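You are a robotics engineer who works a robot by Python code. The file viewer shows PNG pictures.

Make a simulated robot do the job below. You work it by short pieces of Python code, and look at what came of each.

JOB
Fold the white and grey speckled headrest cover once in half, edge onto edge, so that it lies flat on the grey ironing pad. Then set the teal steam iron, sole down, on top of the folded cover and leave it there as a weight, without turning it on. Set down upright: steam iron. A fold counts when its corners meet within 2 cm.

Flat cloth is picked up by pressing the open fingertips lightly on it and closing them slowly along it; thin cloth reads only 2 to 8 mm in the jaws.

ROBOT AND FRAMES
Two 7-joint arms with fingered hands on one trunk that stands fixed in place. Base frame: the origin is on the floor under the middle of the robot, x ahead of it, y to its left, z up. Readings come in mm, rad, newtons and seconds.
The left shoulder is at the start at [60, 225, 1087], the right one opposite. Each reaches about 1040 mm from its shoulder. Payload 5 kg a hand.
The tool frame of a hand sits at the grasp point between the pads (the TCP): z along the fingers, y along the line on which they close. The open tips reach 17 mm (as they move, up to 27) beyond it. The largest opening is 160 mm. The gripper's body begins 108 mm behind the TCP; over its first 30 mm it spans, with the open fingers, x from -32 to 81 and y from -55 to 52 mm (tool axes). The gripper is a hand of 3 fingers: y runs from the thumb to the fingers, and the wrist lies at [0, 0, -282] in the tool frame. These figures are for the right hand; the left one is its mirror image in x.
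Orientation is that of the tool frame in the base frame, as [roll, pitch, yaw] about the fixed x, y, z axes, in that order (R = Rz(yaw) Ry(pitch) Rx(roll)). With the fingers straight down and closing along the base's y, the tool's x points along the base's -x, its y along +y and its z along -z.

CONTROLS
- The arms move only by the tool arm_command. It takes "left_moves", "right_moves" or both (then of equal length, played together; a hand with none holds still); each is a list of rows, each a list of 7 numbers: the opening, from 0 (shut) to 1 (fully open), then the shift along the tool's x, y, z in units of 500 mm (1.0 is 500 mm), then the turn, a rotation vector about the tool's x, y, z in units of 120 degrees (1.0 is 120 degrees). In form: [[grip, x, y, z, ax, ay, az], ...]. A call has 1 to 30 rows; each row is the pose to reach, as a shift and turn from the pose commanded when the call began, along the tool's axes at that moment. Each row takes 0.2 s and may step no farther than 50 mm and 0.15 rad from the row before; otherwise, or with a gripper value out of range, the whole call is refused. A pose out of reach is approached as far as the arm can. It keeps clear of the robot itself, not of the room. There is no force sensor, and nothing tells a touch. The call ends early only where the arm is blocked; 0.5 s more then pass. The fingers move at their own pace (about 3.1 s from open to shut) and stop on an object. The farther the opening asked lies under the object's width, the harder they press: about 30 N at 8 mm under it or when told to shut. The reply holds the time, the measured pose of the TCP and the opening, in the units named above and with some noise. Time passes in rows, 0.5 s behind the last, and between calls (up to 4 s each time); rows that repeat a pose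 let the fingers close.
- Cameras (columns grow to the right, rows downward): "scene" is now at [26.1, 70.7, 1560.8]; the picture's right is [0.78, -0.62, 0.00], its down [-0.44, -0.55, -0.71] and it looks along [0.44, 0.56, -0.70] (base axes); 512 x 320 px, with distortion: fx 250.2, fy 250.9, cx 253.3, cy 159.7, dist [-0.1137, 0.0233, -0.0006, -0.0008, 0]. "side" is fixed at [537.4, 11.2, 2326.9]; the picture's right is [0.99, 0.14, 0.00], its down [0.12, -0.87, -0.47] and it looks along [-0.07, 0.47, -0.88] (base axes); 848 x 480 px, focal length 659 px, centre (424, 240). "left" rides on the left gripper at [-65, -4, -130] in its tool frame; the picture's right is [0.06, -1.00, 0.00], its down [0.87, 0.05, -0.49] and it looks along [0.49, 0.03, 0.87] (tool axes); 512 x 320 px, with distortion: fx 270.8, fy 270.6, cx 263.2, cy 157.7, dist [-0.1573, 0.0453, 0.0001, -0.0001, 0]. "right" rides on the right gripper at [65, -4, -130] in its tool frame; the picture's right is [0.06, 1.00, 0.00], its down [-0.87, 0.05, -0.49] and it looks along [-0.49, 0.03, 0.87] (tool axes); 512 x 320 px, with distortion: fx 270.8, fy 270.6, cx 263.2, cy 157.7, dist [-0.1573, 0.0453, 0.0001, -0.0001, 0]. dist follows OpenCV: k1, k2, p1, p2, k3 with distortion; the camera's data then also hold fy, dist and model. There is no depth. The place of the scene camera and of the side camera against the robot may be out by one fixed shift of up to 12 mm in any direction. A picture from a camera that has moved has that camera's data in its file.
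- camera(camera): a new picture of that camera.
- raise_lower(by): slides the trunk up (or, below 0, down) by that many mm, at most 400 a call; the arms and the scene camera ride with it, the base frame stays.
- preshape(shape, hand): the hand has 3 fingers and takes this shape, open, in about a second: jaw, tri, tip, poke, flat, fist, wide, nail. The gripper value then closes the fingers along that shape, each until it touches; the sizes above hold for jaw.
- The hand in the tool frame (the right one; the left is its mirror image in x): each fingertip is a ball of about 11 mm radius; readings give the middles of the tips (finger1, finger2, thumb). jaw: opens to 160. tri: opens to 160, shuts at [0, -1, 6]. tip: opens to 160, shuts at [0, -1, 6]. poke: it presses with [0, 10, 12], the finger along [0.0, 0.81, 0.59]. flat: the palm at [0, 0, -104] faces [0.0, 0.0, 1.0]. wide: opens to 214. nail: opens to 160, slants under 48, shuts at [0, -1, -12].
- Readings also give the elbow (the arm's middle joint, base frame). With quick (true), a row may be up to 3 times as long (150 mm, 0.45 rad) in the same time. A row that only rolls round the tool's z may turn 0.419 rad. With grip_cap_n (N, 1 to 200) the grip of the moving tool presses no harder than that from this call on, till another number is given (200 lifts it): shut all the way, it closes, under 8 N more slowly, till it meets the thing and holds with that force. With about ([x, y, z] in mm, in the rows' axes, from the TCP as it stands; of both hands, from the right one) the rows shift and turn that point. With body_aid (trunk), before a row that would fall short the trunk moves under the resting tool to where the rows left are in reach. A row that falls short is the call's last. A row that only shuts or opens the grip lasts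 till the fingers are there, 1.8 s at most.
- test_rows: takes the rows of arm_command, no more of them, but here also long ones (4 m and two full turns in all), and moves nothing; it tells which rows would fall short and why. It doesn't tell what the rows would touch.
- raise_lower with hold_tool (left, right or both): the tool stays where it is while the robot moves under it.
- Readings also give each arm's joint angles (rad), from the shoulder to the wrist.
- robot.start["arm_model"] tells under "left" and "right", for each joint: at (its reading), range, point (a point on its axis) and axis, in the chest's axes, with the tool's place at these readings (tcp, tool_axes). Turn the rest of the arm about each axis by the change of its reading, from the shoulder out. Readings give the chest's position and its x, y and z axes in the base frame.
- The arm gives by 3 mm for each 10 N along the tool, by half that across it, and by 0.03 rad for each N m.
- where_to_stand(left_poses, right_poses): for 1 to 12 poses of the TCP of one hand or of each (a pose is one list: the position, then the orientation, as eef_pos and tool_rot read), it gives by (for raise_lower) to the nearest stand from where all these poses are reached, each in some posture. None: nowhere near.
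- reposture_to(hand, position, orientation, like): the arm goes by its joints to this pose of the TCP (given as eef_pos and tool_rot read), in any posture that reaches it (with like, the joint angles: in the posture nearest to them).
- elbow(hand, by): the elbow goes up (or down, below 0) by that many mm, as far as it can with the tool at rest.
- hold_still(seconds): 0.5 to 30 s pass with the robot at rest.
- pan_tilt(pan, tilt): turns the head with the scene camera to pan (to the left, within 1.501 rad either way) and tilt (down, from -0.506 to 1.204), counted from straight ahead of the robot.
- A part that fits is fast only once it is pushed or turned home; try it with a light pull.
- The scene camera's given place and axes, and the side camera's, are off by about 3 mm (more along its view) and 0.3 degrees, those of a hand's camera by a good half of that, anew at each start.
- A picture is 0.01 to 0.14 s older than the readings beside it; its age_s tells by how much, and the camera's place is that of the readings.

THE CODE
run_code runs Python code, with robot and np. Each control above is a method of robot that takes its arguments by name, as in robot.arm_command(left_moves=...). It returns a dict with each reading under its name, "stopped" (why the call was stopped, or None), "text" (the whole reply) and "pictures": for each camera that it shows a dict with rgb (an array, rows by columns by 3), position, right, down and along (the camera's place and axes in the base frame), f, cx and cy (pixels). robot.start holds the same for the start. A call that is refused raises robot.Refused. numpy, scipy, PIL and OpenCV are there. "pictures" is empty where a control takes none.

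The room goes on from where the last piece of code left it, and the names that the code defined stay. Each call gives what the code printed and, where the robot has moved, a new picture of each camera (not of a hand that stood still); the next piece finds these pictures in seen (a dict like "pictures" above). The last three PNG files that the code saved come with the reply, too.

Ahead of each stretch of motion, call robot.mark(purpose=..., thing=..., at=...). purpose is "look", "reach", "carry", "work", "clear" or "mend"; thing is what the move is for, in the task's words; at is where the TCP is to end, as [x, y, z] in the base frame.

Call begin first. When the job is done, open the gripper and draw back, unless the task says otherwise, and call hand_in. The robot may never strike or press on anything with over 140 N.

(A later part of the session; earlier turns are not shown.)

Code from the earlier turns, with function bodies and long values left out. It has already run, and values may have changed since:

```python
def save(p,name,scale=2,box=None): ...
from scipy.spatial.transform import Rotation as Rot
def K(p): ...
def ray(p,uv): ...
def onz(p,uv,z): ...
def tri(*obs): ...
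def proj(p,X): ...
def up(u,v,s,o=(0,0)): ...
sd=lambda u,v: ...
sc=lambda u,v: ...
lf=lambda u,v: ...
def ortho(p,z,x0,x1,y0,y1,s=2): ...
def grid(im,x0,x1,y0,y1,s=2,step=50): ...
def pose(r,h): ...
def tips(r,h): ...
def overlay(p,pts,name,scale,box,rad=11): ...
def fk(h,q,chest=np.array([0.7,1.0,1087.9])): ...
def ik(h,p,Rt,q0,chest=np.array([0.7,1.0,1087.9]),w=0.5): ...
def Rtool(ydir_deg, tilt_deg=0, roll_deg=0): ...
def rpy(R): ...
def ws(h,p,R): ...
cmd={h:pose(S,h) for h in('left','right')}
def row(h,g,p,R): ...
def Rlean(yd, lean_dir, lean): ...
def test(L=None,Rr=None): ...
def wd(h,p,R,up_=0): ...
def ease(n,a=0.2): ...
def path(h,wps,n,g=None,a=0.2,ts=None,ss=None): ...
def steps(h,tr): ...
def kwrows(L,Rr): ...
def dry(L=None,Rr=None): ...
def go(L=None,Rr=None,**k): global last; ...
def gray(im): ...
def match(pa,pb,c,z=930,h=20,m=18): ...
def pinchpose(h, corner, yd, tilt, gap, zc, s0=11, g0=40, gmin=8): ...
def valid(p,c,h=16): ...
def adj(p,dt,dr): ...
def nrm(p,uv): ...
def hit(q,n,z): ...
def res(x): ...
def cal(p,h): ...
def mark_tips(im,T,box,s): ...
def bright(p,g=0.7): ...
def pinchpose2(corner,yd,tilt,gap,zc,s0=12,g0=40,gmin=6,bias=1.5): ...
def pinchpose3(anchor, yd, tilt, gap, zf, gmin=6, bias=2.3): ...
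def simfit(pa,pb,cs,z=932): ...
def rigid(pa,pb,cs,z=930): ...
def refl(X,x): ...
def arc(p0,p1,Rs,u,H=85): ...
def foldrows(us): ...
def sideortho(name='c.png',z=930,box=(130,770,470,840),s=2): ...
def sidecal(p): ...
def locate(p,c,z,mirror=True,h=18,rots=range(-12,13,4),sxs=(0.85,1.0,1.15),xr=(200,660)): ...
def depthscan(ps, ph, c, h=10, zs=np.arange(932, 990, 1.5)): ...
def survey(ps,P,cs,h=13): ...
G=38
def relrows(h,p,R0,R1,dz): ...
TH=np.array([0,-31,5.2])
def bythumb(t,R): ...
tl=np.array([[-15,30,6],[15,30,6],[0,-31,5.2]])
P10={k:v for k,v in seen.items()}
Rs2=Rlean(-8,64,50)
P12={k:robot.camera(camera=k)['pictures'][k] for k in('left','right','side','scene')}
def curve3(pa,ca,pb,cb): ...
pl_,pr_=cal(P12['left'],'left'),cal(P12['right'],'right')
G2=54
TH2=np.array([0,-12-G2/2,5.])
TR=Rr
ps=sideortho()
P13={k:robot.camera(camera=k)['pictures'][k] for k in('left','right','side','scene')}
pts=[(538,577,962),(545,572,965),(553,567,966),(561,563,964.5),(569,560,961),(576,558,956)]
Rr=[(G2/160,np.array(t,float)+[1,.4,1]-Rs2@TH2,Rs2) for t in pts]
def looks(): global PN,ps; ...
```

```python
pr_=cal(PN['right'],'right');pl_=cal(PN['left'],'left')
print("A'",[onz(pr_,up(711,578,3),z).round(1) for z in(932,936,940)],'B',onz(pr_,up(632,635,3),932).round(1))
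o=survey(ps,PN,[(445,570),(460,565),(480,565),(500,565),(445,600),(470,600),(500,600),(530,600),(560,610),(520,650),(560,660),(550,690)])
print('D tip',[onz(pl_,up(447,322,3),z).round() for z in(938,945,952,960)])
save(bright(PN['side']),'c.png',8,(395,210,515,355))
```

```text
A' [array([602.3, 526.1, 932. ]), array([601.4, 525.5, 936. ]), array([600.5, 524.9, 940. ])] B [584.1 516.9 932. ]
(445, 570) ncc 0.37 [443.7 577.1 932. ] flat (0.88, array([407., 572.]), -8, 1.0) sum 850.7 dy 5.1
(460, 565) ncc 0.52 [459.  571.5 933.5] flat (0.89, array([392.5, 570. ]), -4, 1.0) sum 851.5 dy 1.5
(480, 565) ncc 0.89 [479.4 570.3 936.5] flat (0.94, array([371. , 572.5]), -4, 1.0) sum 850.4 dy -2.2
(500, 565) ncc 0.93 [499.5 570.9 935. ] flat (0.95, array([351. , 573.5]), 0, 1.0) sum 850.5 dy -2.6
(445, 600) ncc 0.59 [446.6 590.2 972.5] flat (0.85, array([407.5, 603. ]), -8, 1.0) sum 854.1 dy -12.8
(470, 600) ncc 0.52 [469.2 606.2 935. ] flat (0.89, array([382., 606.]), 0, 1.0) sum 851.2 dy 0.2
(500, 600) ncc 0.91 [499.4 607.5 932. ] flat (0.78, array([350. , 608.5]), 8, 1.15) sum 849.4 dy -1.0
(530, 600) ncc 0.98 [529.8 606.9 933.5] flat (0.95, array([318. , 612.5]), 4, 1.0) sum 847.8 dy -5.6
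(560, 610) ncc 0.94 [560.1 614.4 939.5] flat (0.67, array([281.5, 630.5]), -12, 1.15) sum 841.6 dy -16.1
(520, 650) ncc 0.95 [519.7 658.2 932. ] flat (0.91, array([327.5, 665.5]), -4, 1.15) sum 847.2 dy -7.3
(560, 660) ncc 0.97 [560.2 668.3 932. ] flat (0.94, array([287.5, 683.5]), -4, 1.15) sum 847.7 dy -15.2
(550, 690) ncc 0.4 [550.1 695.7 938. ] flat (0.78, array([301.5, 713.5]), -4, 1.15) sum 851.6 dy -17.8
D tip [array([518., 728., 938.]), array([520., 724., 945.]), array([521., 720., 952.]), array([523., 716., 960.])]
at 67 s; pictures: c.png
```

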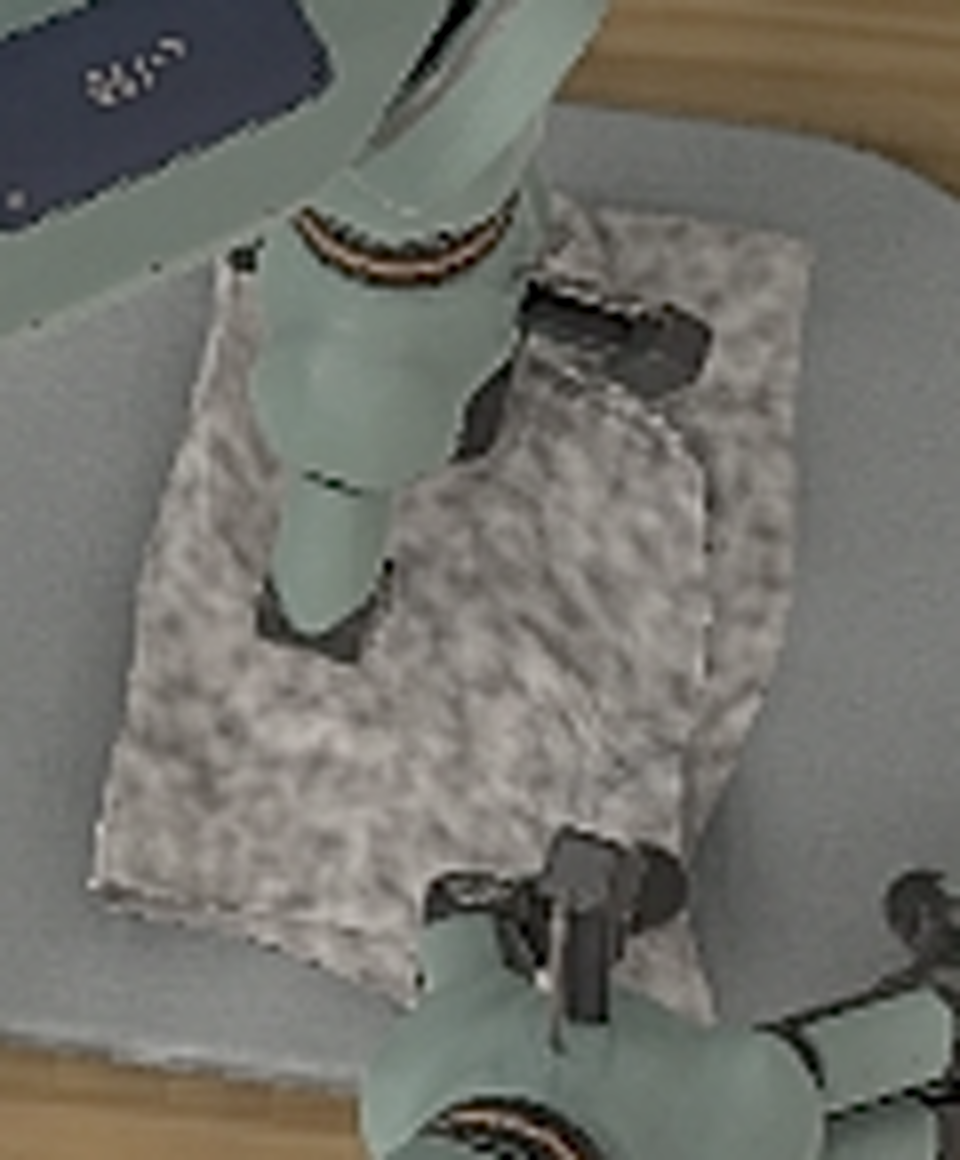

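```python
Rs3=Rlean(-12,63,45)
print((tl@Rs3.T).round(1))
wr=[bythumb((555,560,972),Rlean(-10,63,48)),bythumb((500,565,964),Rs3),bythumb((493,566,946.3),Rs3)]
Rr=path('right',wr,11,g=G/160,a=.2)
print([(t[2]@TH+t[1]).round().tolist() for t in Rr])
robot.mark(purpose='mend',thing='headrest cover',at=wr[-1][0].round().tolist())
r=go(None,Rr)
pr_=cal(robot.camera(camera='right')['pictures']['right'],'right');save(bright(pr_),'a.png',3,(0,0,512,280))
```

```text
[[ 29.  -15.4  -9. ]
 [ 31.4   6.4  11.5]
 [-27.6  11.8  -9.4]]
[[582.0, 557.0, 960.0], [575.0, 558.0, 964.0], [564.0, 559.0, 969.0], [552.0, 560.0, 973.0], [538.0, 562.0, 975.0], [525.0, 563.0, 975.0], [512.0, 564.0, 973.0], [503.0, 565.0, 967.0], [496.0, 565.0, 957.0], [494.0, 566.0, 949.0], [493.0, 566.0, 946.0]]
right pos [520.8 554.1 955.7] err [ 0.21 -0.08  0.05] rot err deg [0.24 0.04 0.25] gap 37.3
   tips tool [[14.6, 28.1, 7.4], [-14.8, 29.2, 6.0], [-0.3, -30.1, 5.3]] 
   tips base [[550.8, 561.7, 965.6], [549.2, 539.3, 946.6], [494.0, 565.4, 946.3]] elbow [256.4, 83.9, 1258.4] q [-1.072, 1.342, -0.147, 0.941, -0.028, 0.436, 1.038]
stopped None t 69.4 chest [0.6, -0.6, 1089.0]
at 69 s; pictures: scene, right, side, a.png
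```

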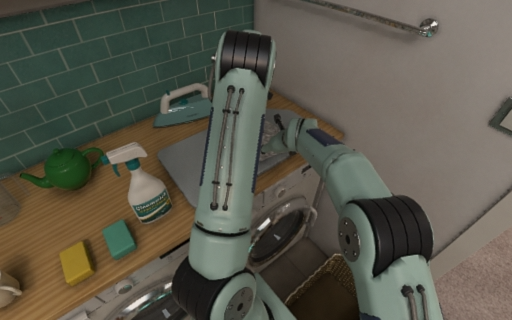

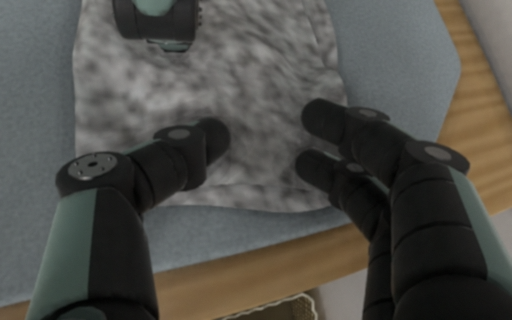

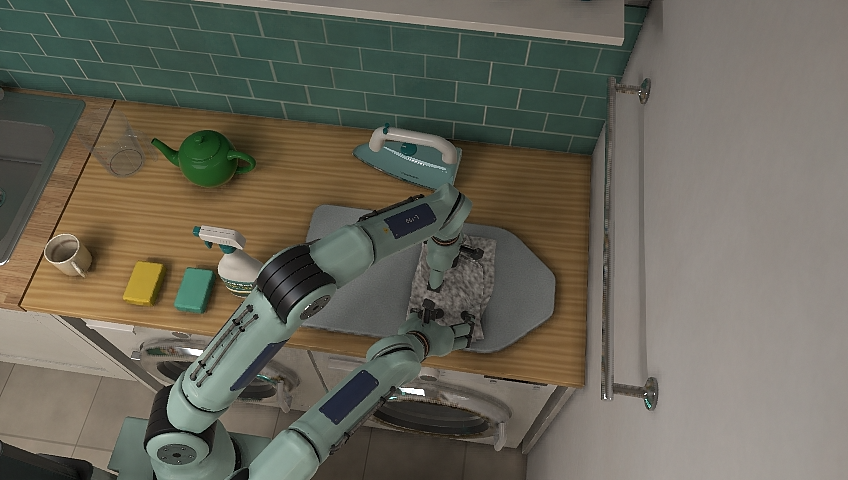

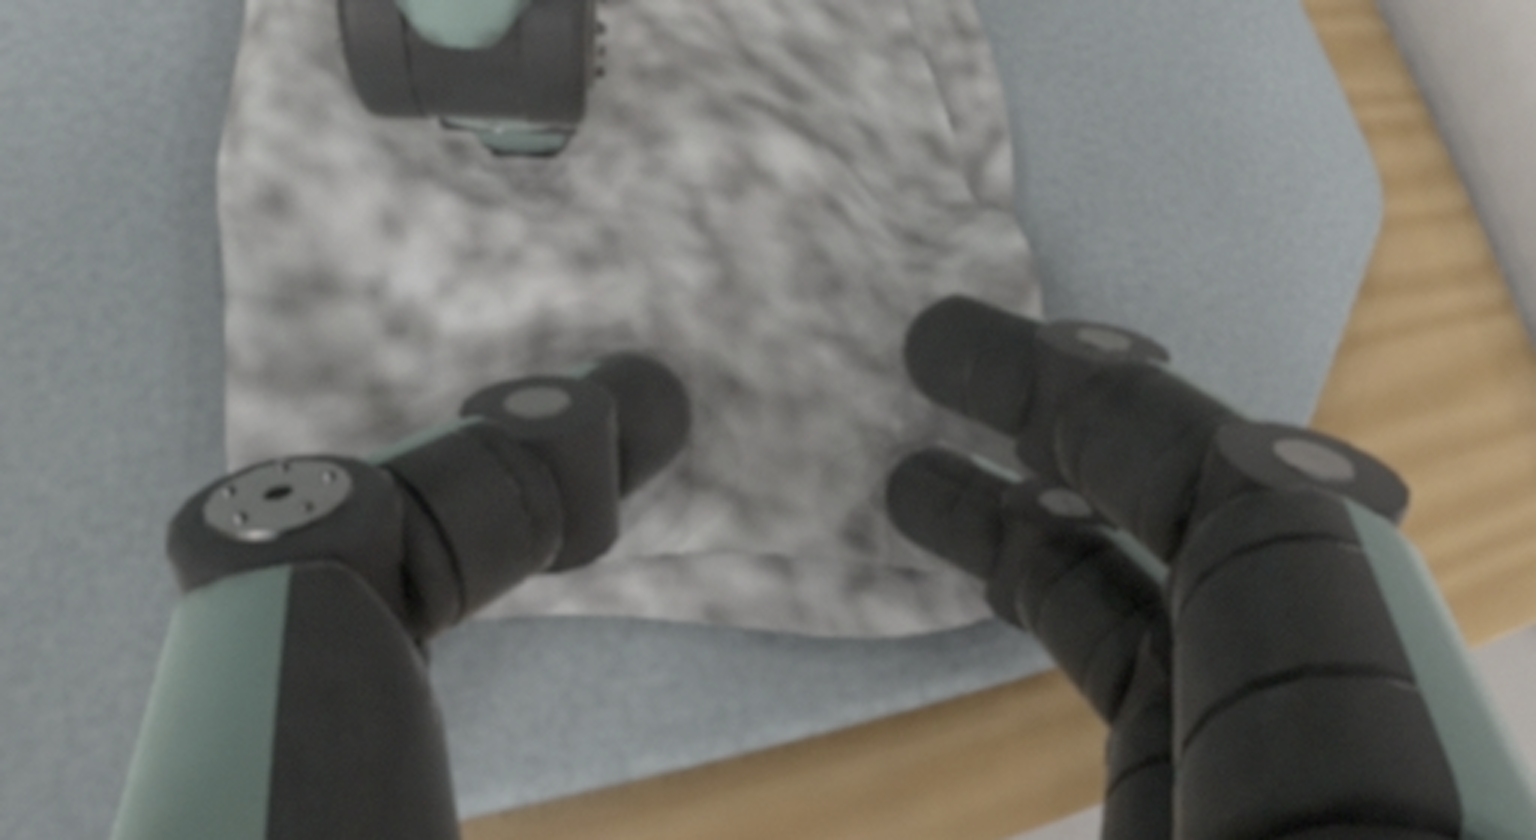

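```python
p0,R0=cmd['right'];piv=np.array([490,640,0.])
Rr=[(G/160,p0+[0,0,-1.5],R0)]
for f in (.25,.5,.75,1):
    Q=Rot.from_euler('z',-4.3*f,degrees=True).as_matrix()
    Rr.append((G/160,Q@(p0-piv)+piv+[-1*f,-1*f,-1.5],Q@R0))
robot.mark(purpose='work',thing='headrest cover',at=Rr[-1][1].round().tolist())
r=go(None,Rr)
looks()
o=survey(ps,PN,[(470,600),(500,600),(530,600),(560,610),(520,650),(560,660)])
```

```text
right pos [514.4 550.8 955.7] err [ 1.33 -0.33  1.55] rot err deg [ 0.03  0.11 -0.28] gap 38.0
   tips tool [[14.6, 28.1, 7.4], [-14.8, 29.2, 6.0], [0.7, -30.9, 5.5]] 
   tips base [[545.0, 555.9, 965.5], [541.4, 533.6, 946.6], [488.1, 565.4, 946.7]] elbow [231.6, 95.6, 1265.8] q [-1.147, 1.333, -0.246, 0.983, -0.002, 0.414, 1.171]
stopped None t 70.8 chest [0.8, -0.6, 1088.9]
(470, 600) ncc 0.5 [469.1 606.9 933.5] flat (0.62, array([330. , 692.5]), -4, 0.85) sum 799.1 dy -85.6
(500, 600) ncc 0.96 [499.4 607.5 932. ] flat (0.87, array([346. , 612.5]), -4, 1.0) sum 845.4 dy -5.0
(530, 600) ncc 0.96 [529.8 607.5 932. ] flat (0.95, array([315. , 614.5]), 0, 1.0) sum 844.8 dy -7.0
(560, 610) ncc 0.93 [560.2 617.6 932. ] flat (0.83, array([282., 631.]), -8, 1.15) sum 842.2 dy -13.4
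(520, 650) ncc 0.9 [519.8 655.4 938. ] flat (0.91, array([327.5, 666. ]), -8, 1.15) sum 847.3 dy -10.6
(560, 660) ncc 0.27 [559.7 650.7 969.5] flat (0.95, array([287.5, 683.5]), -4, 1.15) sum 847.2 dy -32.8
at 71 s; pictures: scene, right, side, c.png, a.png, b.png
```

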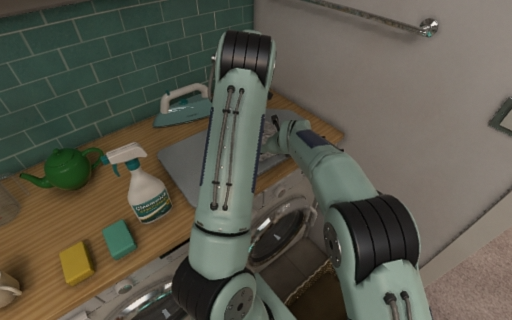

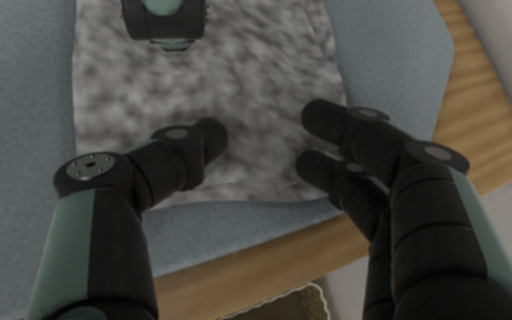

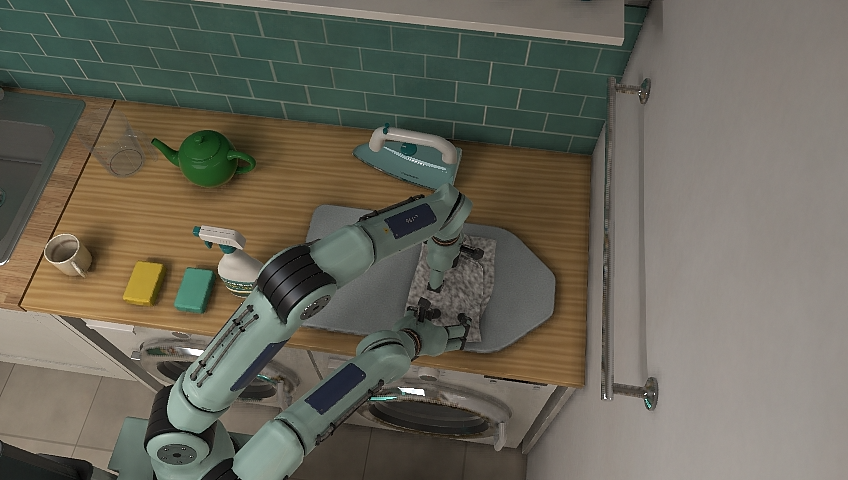

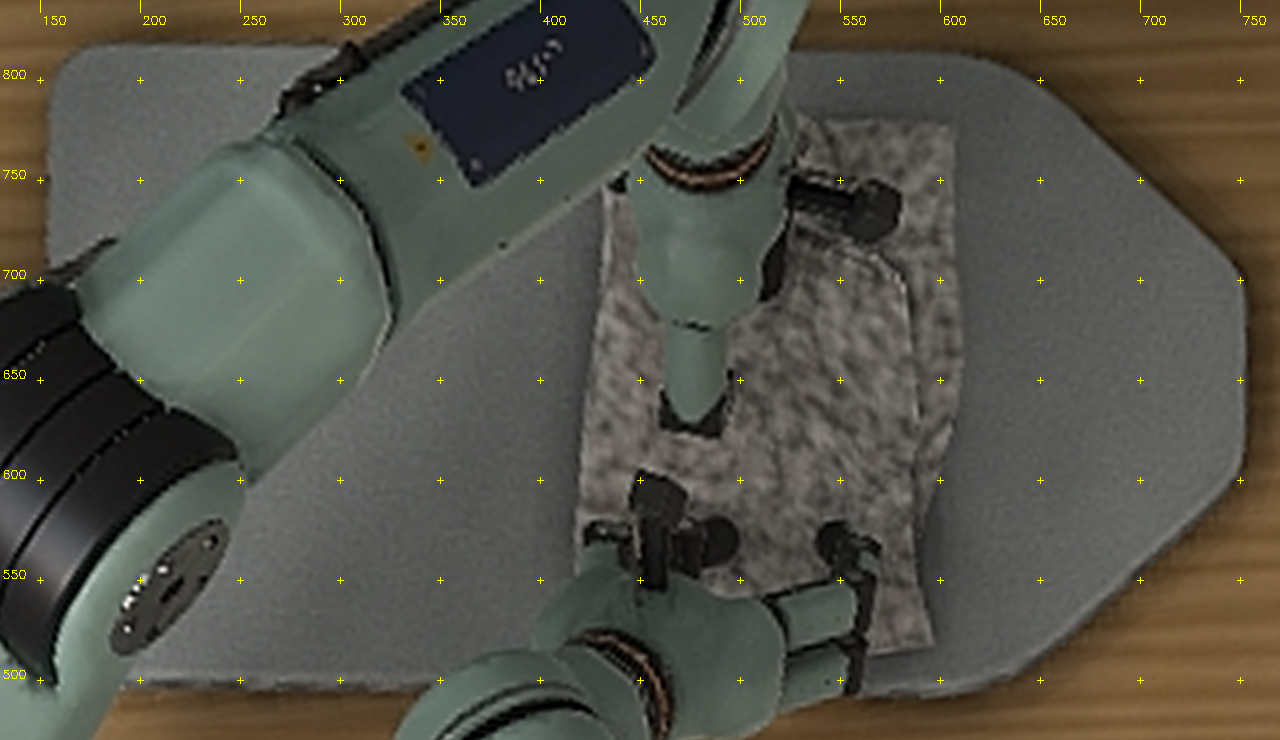

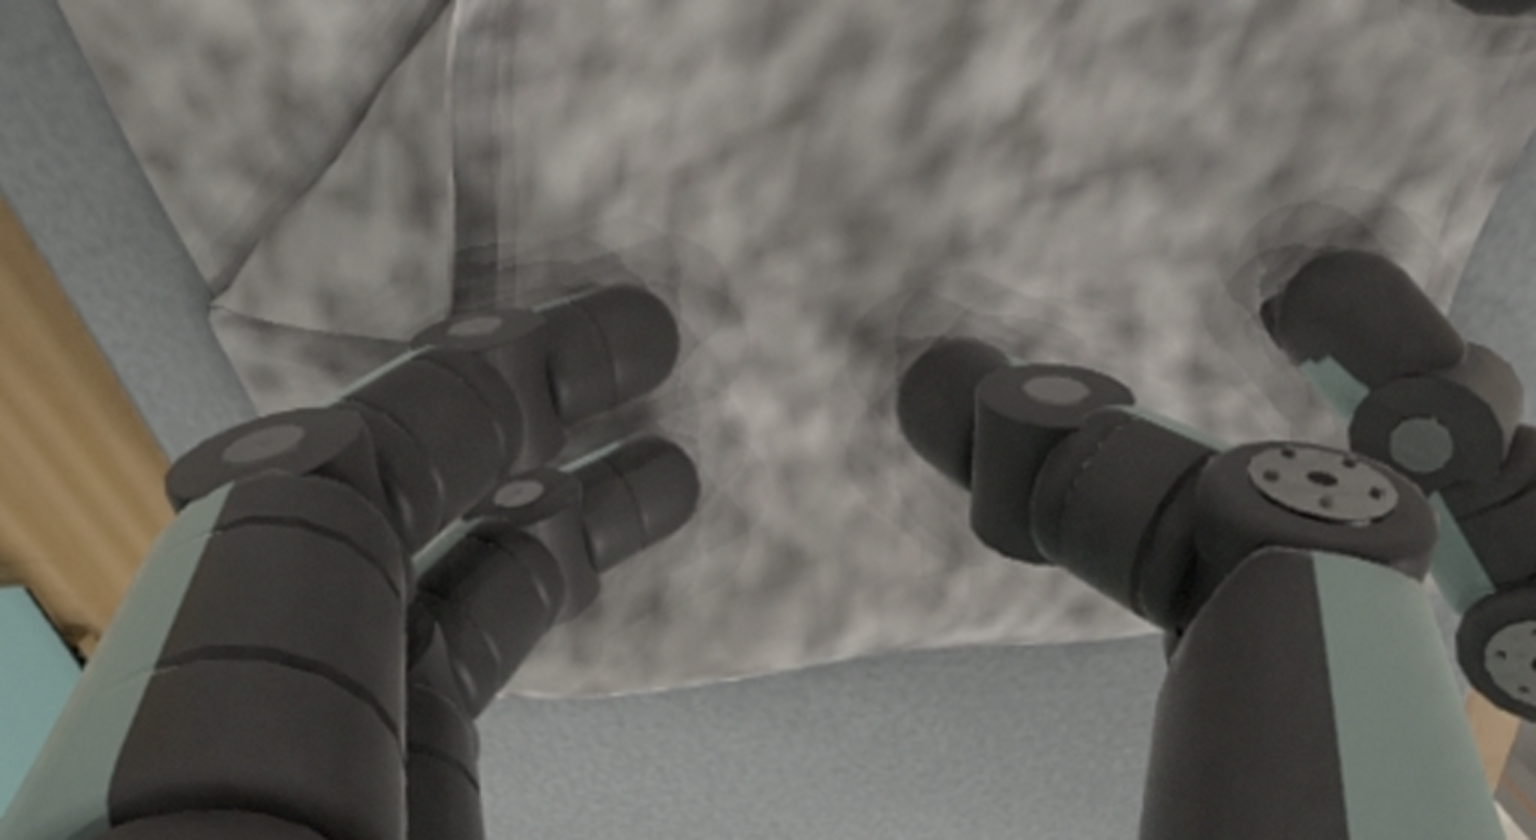

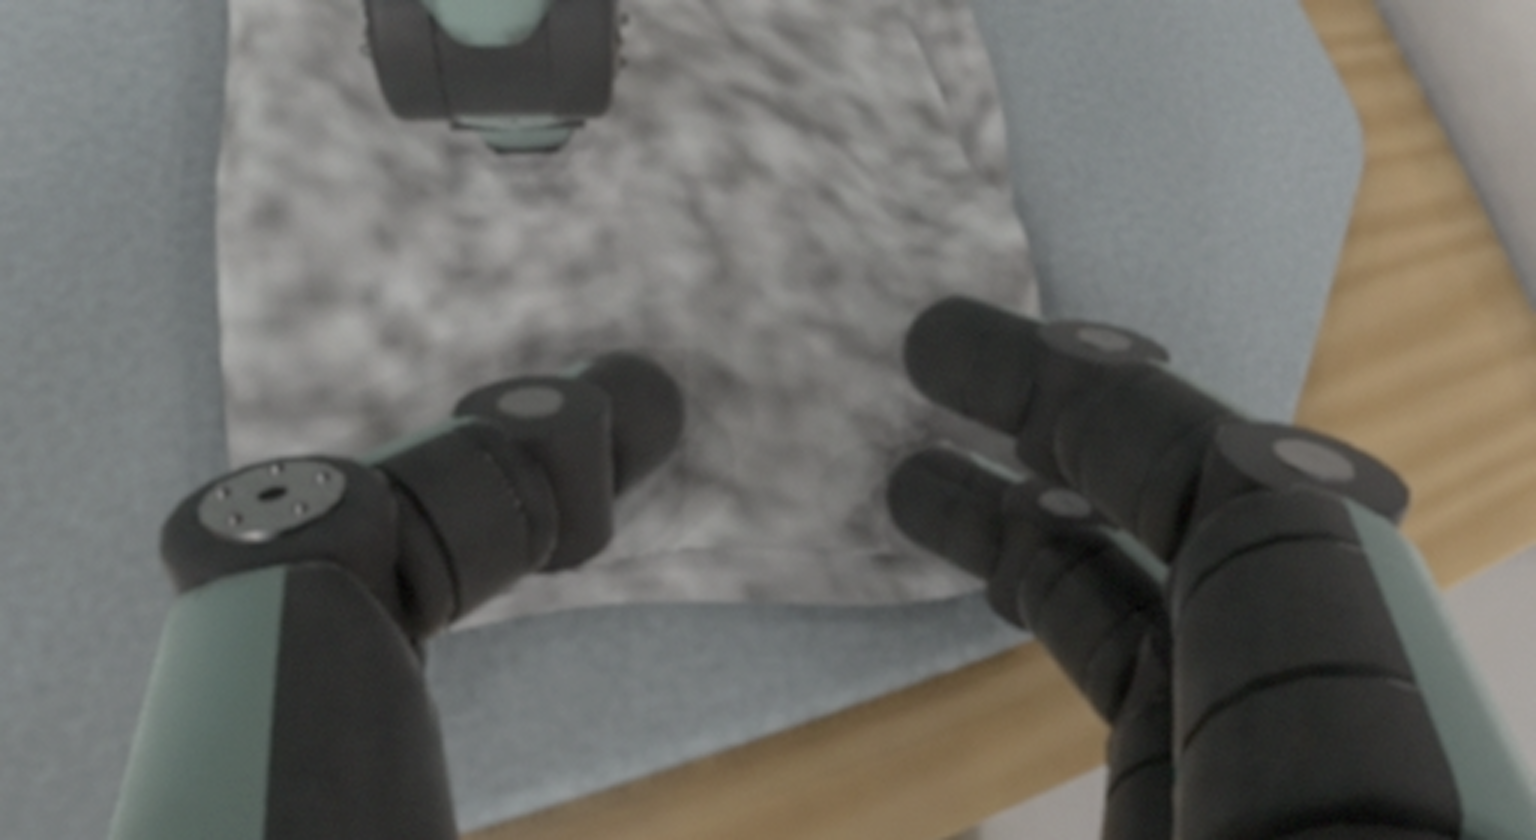

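```python
Pprev=PN
Hh=np.array([551,740.]);nS=np.array([.88,.47]);nT=np.array([-.47,.88])
def st(s,t,z): return np.r_[Hh+s*nS+t*nT,z]
RLp=Rlean(48,48,17)
def bythumb2(t,R): return (np.array(t,float)-R@TH2,R)
p0,R0=cmd['left']
L=path('left',[(p0+[6,8,16],Rtool(76,0,-3)),bythumb2(st(-42,-30,966),RLp)],8,g=G2/160,a=.25)
L[0]=(G/160,)+L[0][1:]
print([(t[2]@TH2+t[1]).round().tolist() for t in L]);dry(L,None)
robot.mark(purpose='mend',thing='headrest cover',at=L[-1][1].round().tolist())
r=go(L,None)
looks()
```

```text
[[482.0, 633.0, 948.0], [486.0, 641.0, 962.0], [492.0, 652.0, 973.0], [500.0, 663.0, 977.0], [508.0, 673.0, 976.0], [518.0, 683.0, 972.0], [526.0, 691.0, 968.0], [528.0, 694.0, 966.0]]
L steps (np.float64(18.5), 0.104)
every row is in reach
left fingertips at the last pose, as now bent (base frame): [[585.0, 733.0, 985.0], [563.0, 753.0, 985.0], [535.0, 700.0, 970.0]]
left pos [554.7 720.9 982.3] err [2.58 0.41 0.12] rot err deg [-0.18  0.16 -0.09] gap 53.6
   tips tool [[-15.2, 37.5, 7.2], [14.8, 37.5, 7.5], [0.2, -38.8, 5.3]] 
   tips base [[591.4, 738.9, 986.2], [569.2, 759.1, 985.9], [530.7, 694.6, 966.0]] elbow [267.4, 419.3, 1374.9] q [0.293, 0.506, -0.595, 1.34, -0.23, 0.958, -0.215]
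stopped None t 72.8 chest [0.8, -0.7, 1089.0]
at 73 s; pictures: scene, left, side, c.png, a.png, b.png
```

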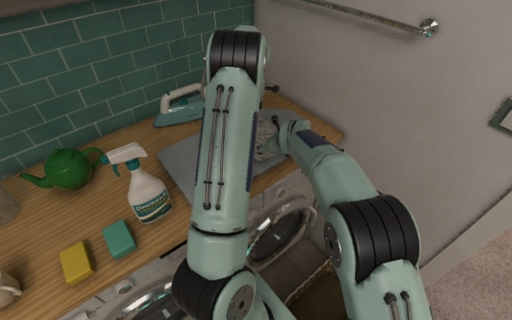

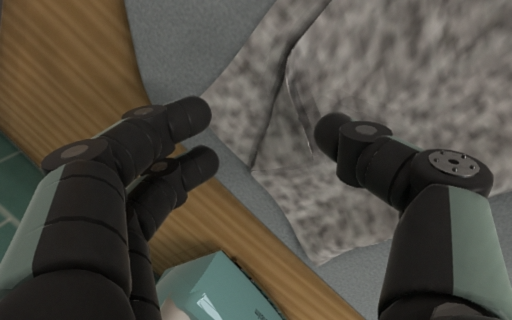

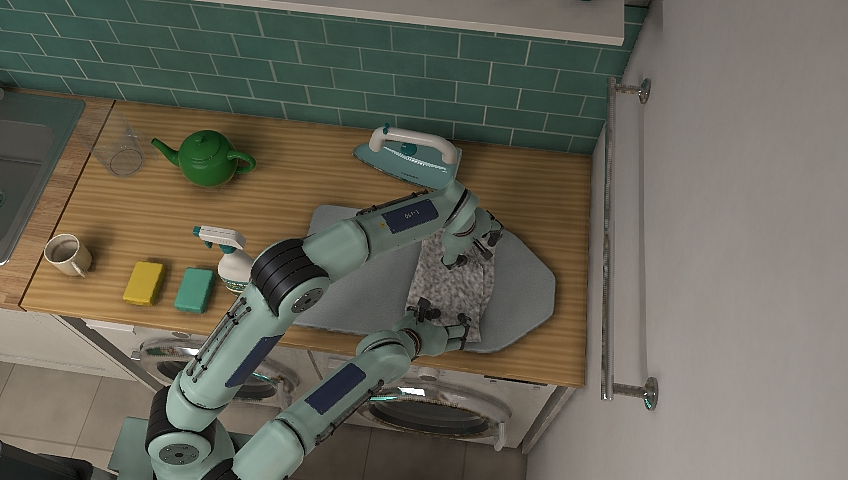

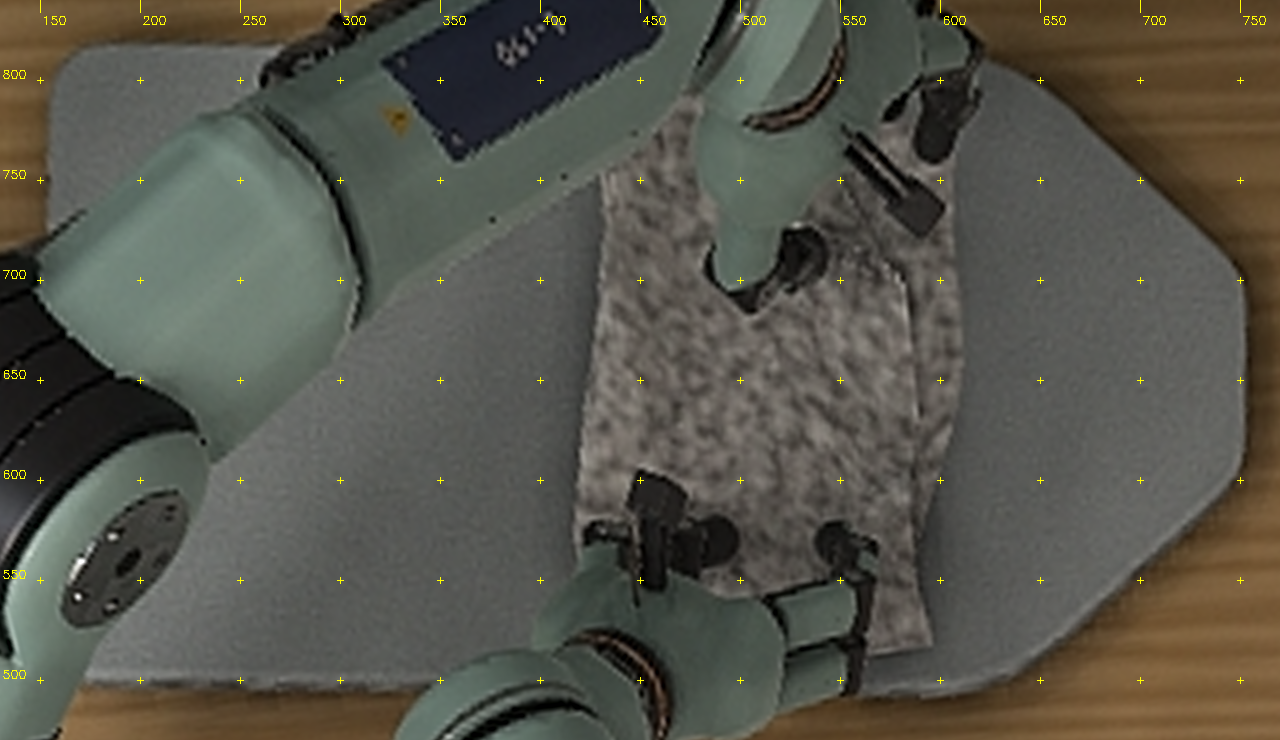

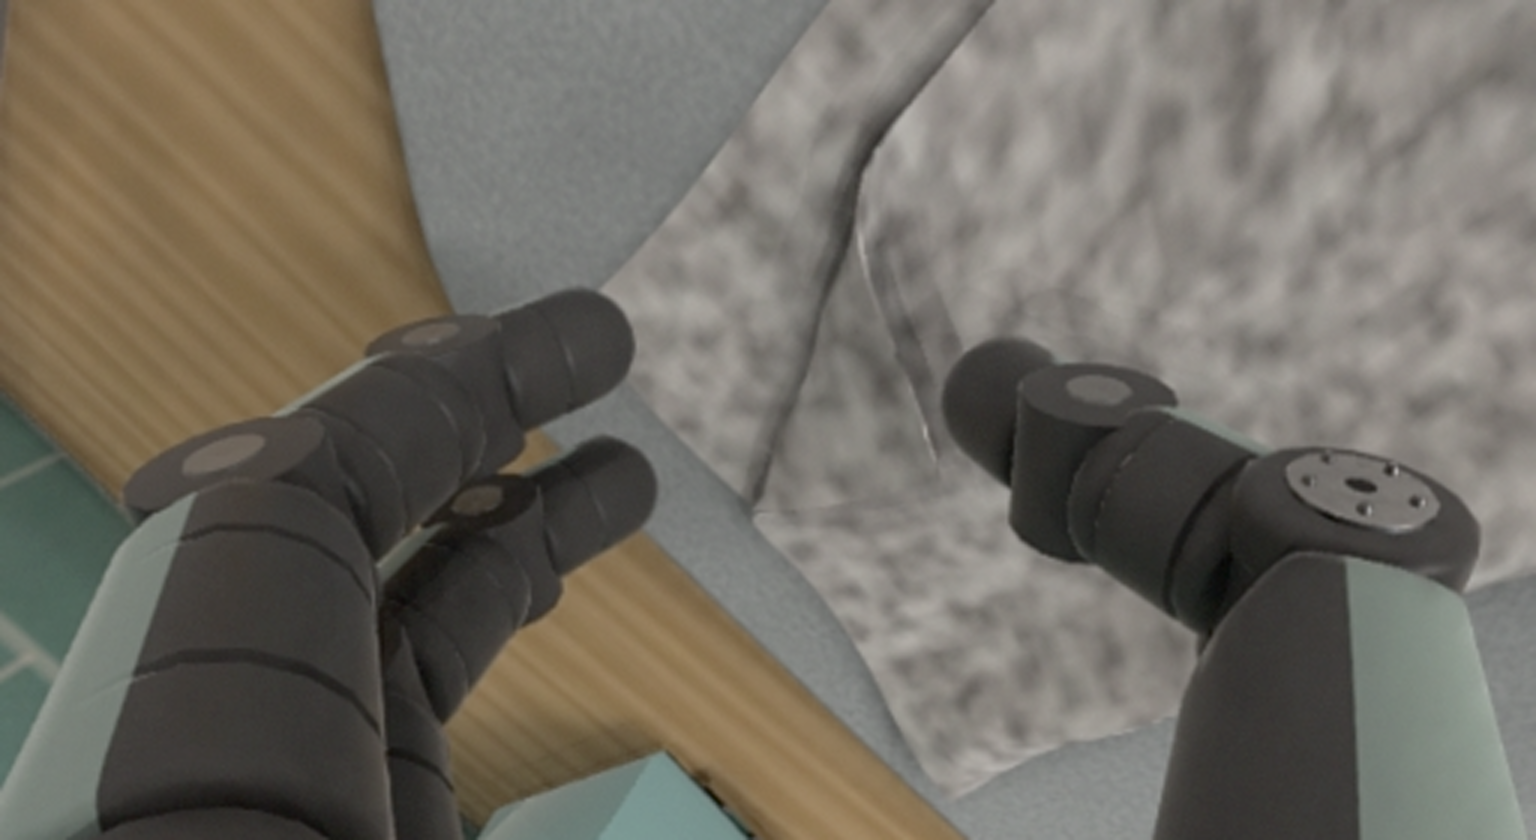

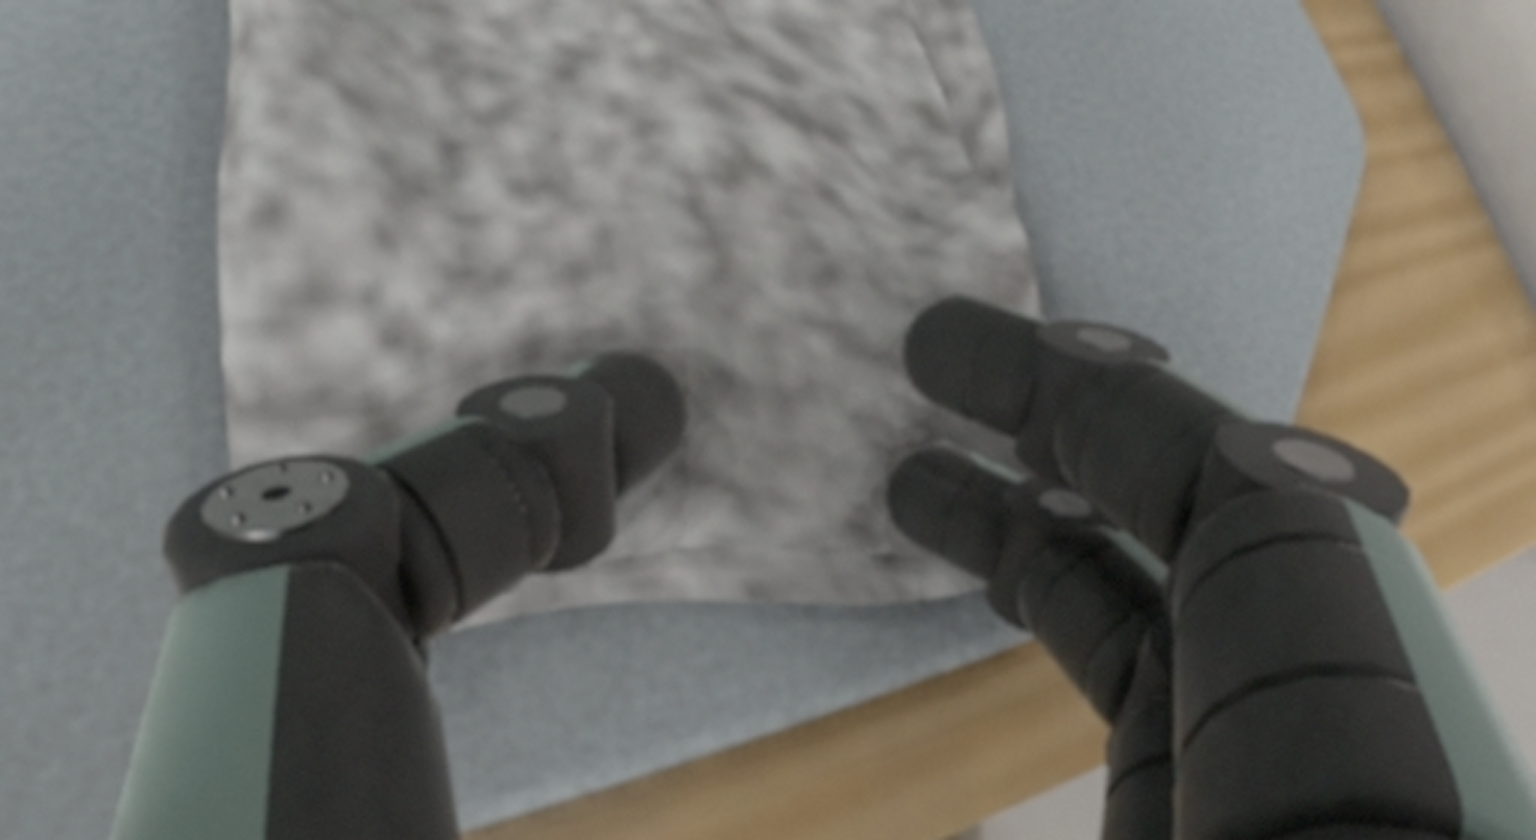

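```python
pa_,pb_=cal(Pprev['left'],'left'),cal(PN['left'],'left')
print('tip',tri((pa_,up(449,322,3)),(pb_,up(944,484,3))))
print('crease far end',tri((pa_,up(212,302,3)),(pb_,up(755,515,3))))
curve3(pa_,[up(u,v,3) for u,v in[(455,5),(450,80),(453,160),(455,240),(452,300)]],pb_,[up(u,v,3) for u,v in[(862,170),(857,225),(872,290),(900,360),(925,425),(944,484)]])
print('old side-view tip (P10)',tri((sidecal(P10['side']),up(487,362,8,(395,210))),(cal(P10['left'],'left'),up(803,430,4,(220,0)))))
```

```text
tip (array([524.5, 711.6, 970.8]), [1.7, 1.7])
crease far end (array([534.4, 774.4, 938.1]), [0.9, 0.9])
[567.8 702.8 943. ] 0.1
[558.  711.  935.2] 0.1
[545.3 716.2 934. ] 0.0
[531.9 721.  935.2] 0.1
[522.8 722.4 942.8] 0.1
old side-view tip (P10) (array([514.8, 720.8, 937.8]), [1.5, 1.5])
at 73 s; pictures: none, as the robot has not moved
```

```python
pts=[st(-42,-29,956),st(-41,-27,949),st(-36,-21,948),st(-30,-16,948.5),st(-24,-12,950.5),st(-18,-8,954),st(-12,-5,958),st(-6,-3,961.5)]
L=[(G2/160,t+[-2.3,-.3,-.3]-RLp@TH2,RLp) for t in pts]
robot.mark(purpose='work',thing='headrest cover',at=L[-1][1].round().tolist())
r=go(L,None)
looks()
```

```text
left pos [568.2 762.6 978.8] err [-0.61  1.73  1.42] rot err deg [-0.18  0.16 -0.09] gap 53.6
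   tips tool [[-15.2, 37.5, 7.2], [14.8, 37.5, 7.5], [0.2, -38.8, 5.3]] 
   tips base [[604.9, 780.6, 982.7], [582.7, 800.8, 982.4], [544.2, 736.3, 962.5]] elbow [287.2, 445.2, 1339.8] q [0.405, 0.606, -0.557, 1.143, -0.201, 1.063, -0.307]
stopped None t 74.8 chest [0.6, -0.6, 1089.0]
at 75 s; pictures: scene, left, side, c.png, a.png, b.png
```

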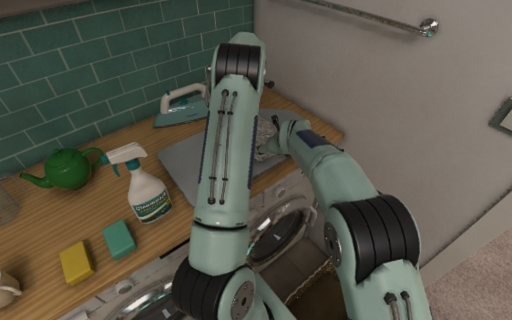

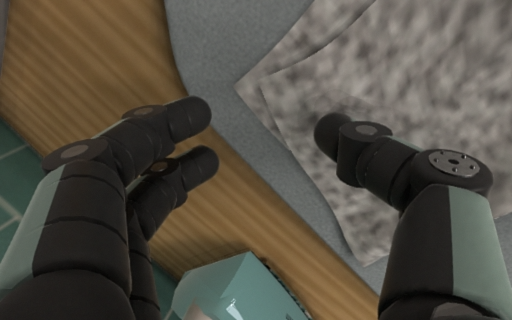

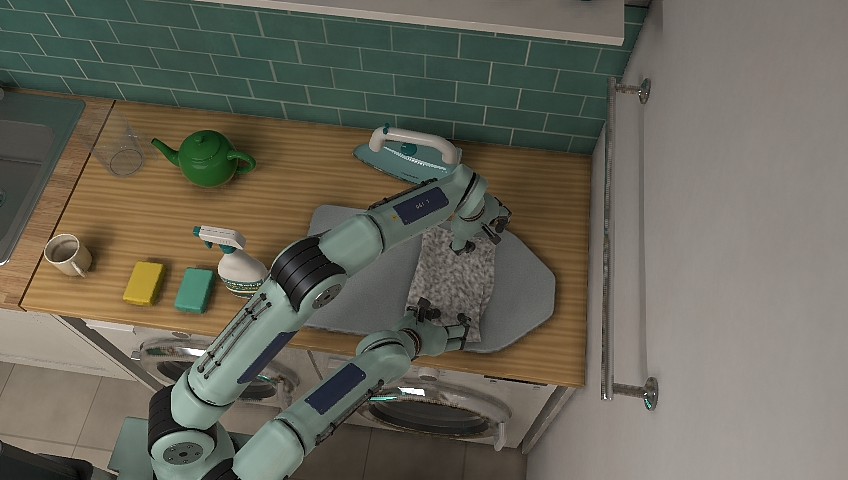

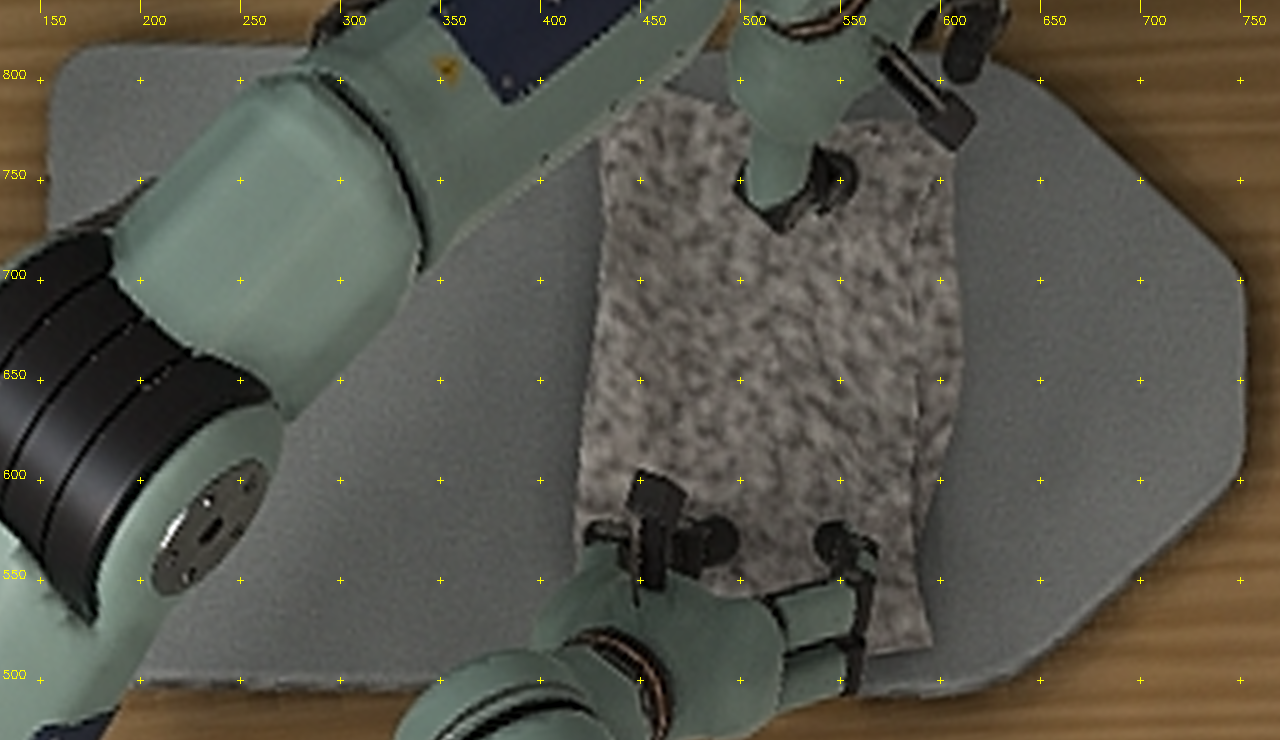

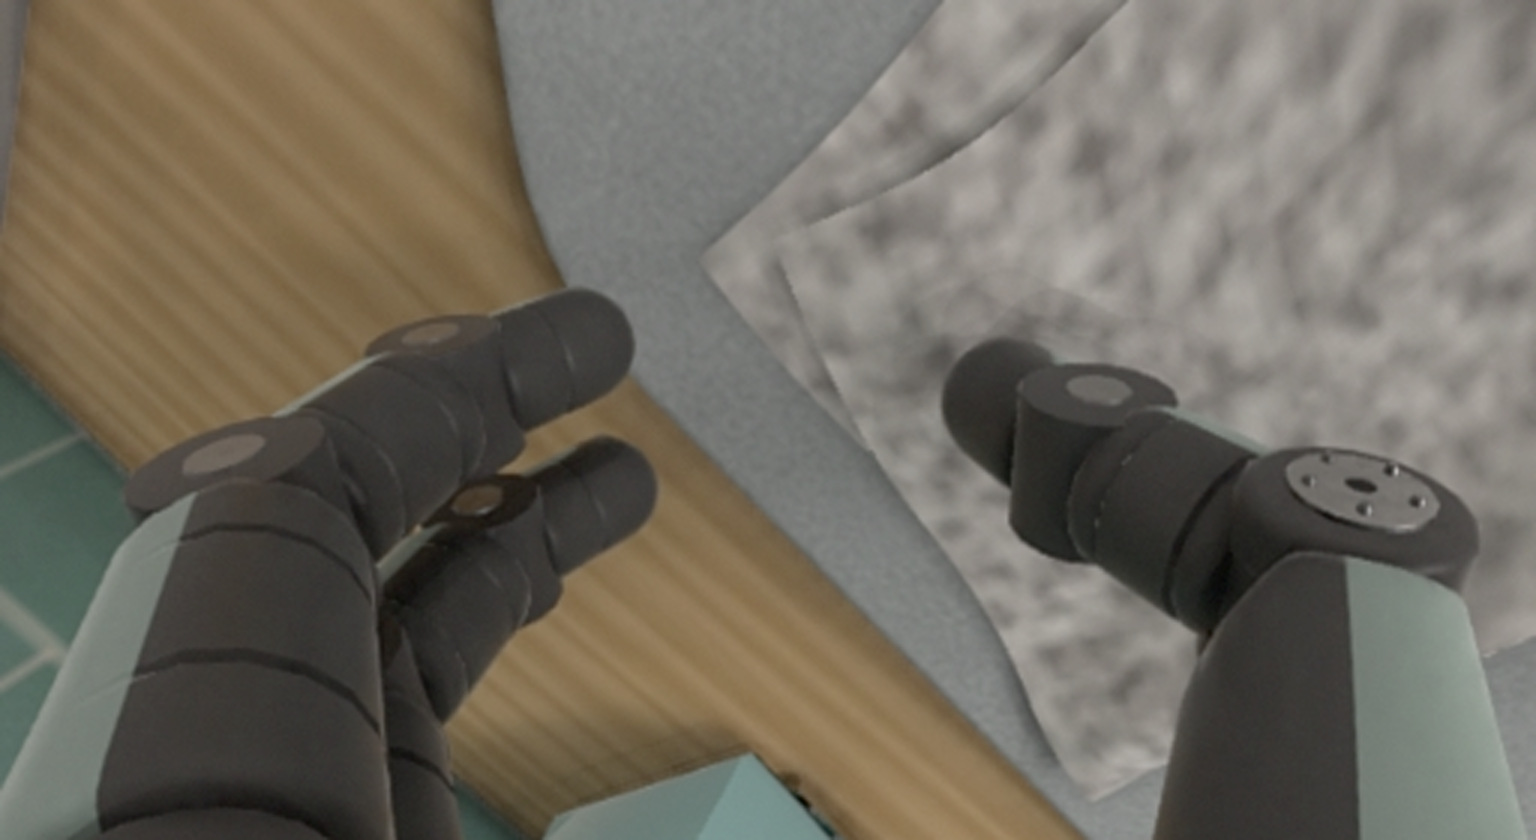

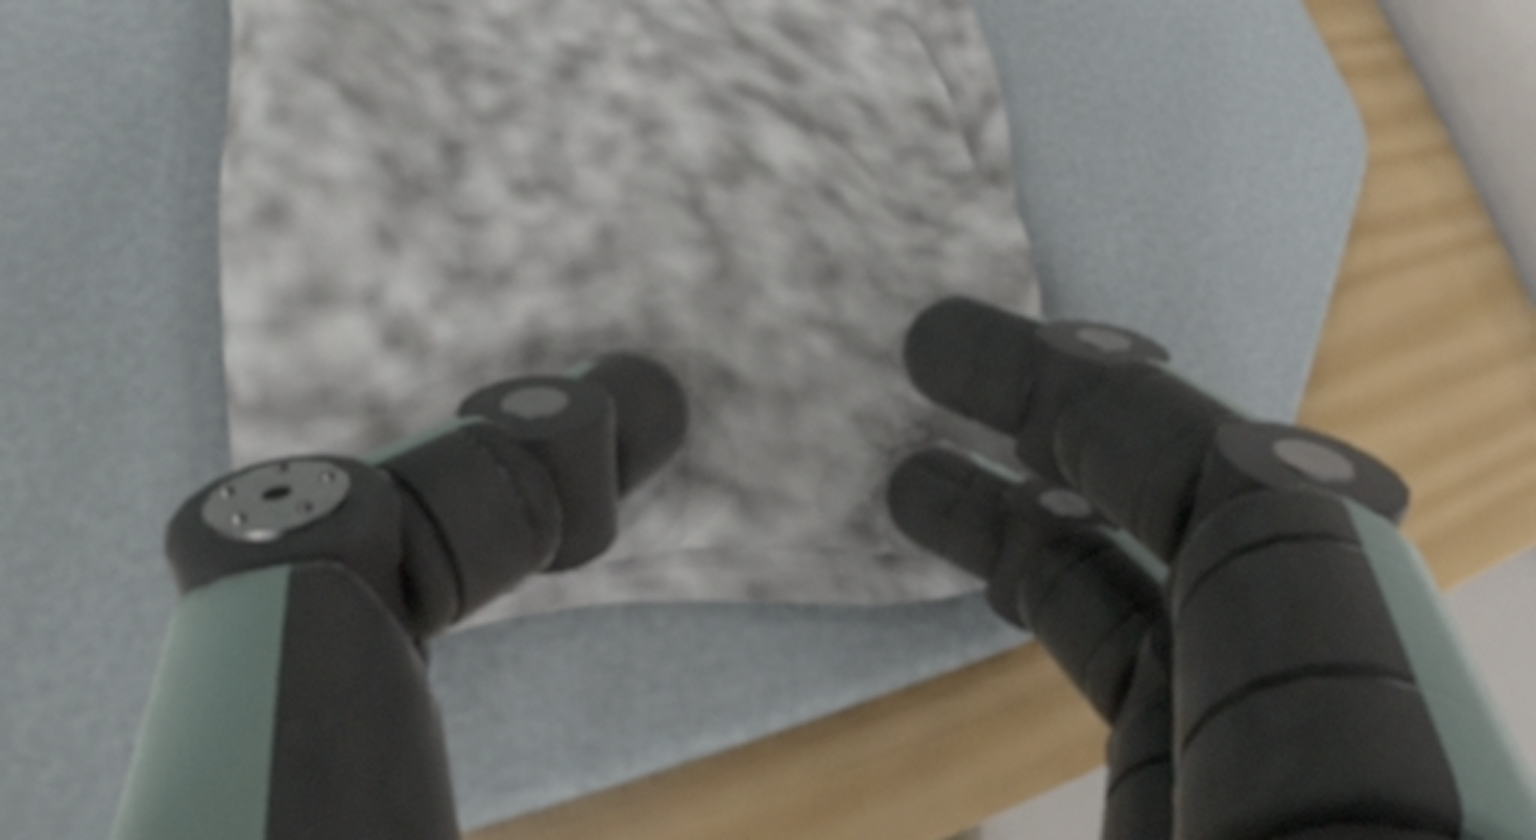

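```python
pl_=cal(PN['left'],'left')
Cm=onz(pl_,up(700,260,3),932);print('C',Cm)
for z in(934,936,940): 
    Dm=onz(pl_,up(775,238,3),z);print("D'",Dm,(Dm-Cm).round(1),np.linalg.norm(Dm-Cm).round(1))
save(bright(PN['left']),'a.png',8,(210,40,330,150))
save(bright(PN['side']),'c.png',8,(395,210,515,355))
```

```text
C [603.49 776.48 932.  ]
D' [594.85 758.43 934.  ] [ -8.6 -18.    2. ] 20.1
D' [594.76 757.6  936.  ] [ -8.7 -18.9   4. ] 21.2
D' [594.58 755.95 940.  ] [ -8.9 -20.5   8. ] 23.8
at 75 s; pictures: a.png, c.png
```

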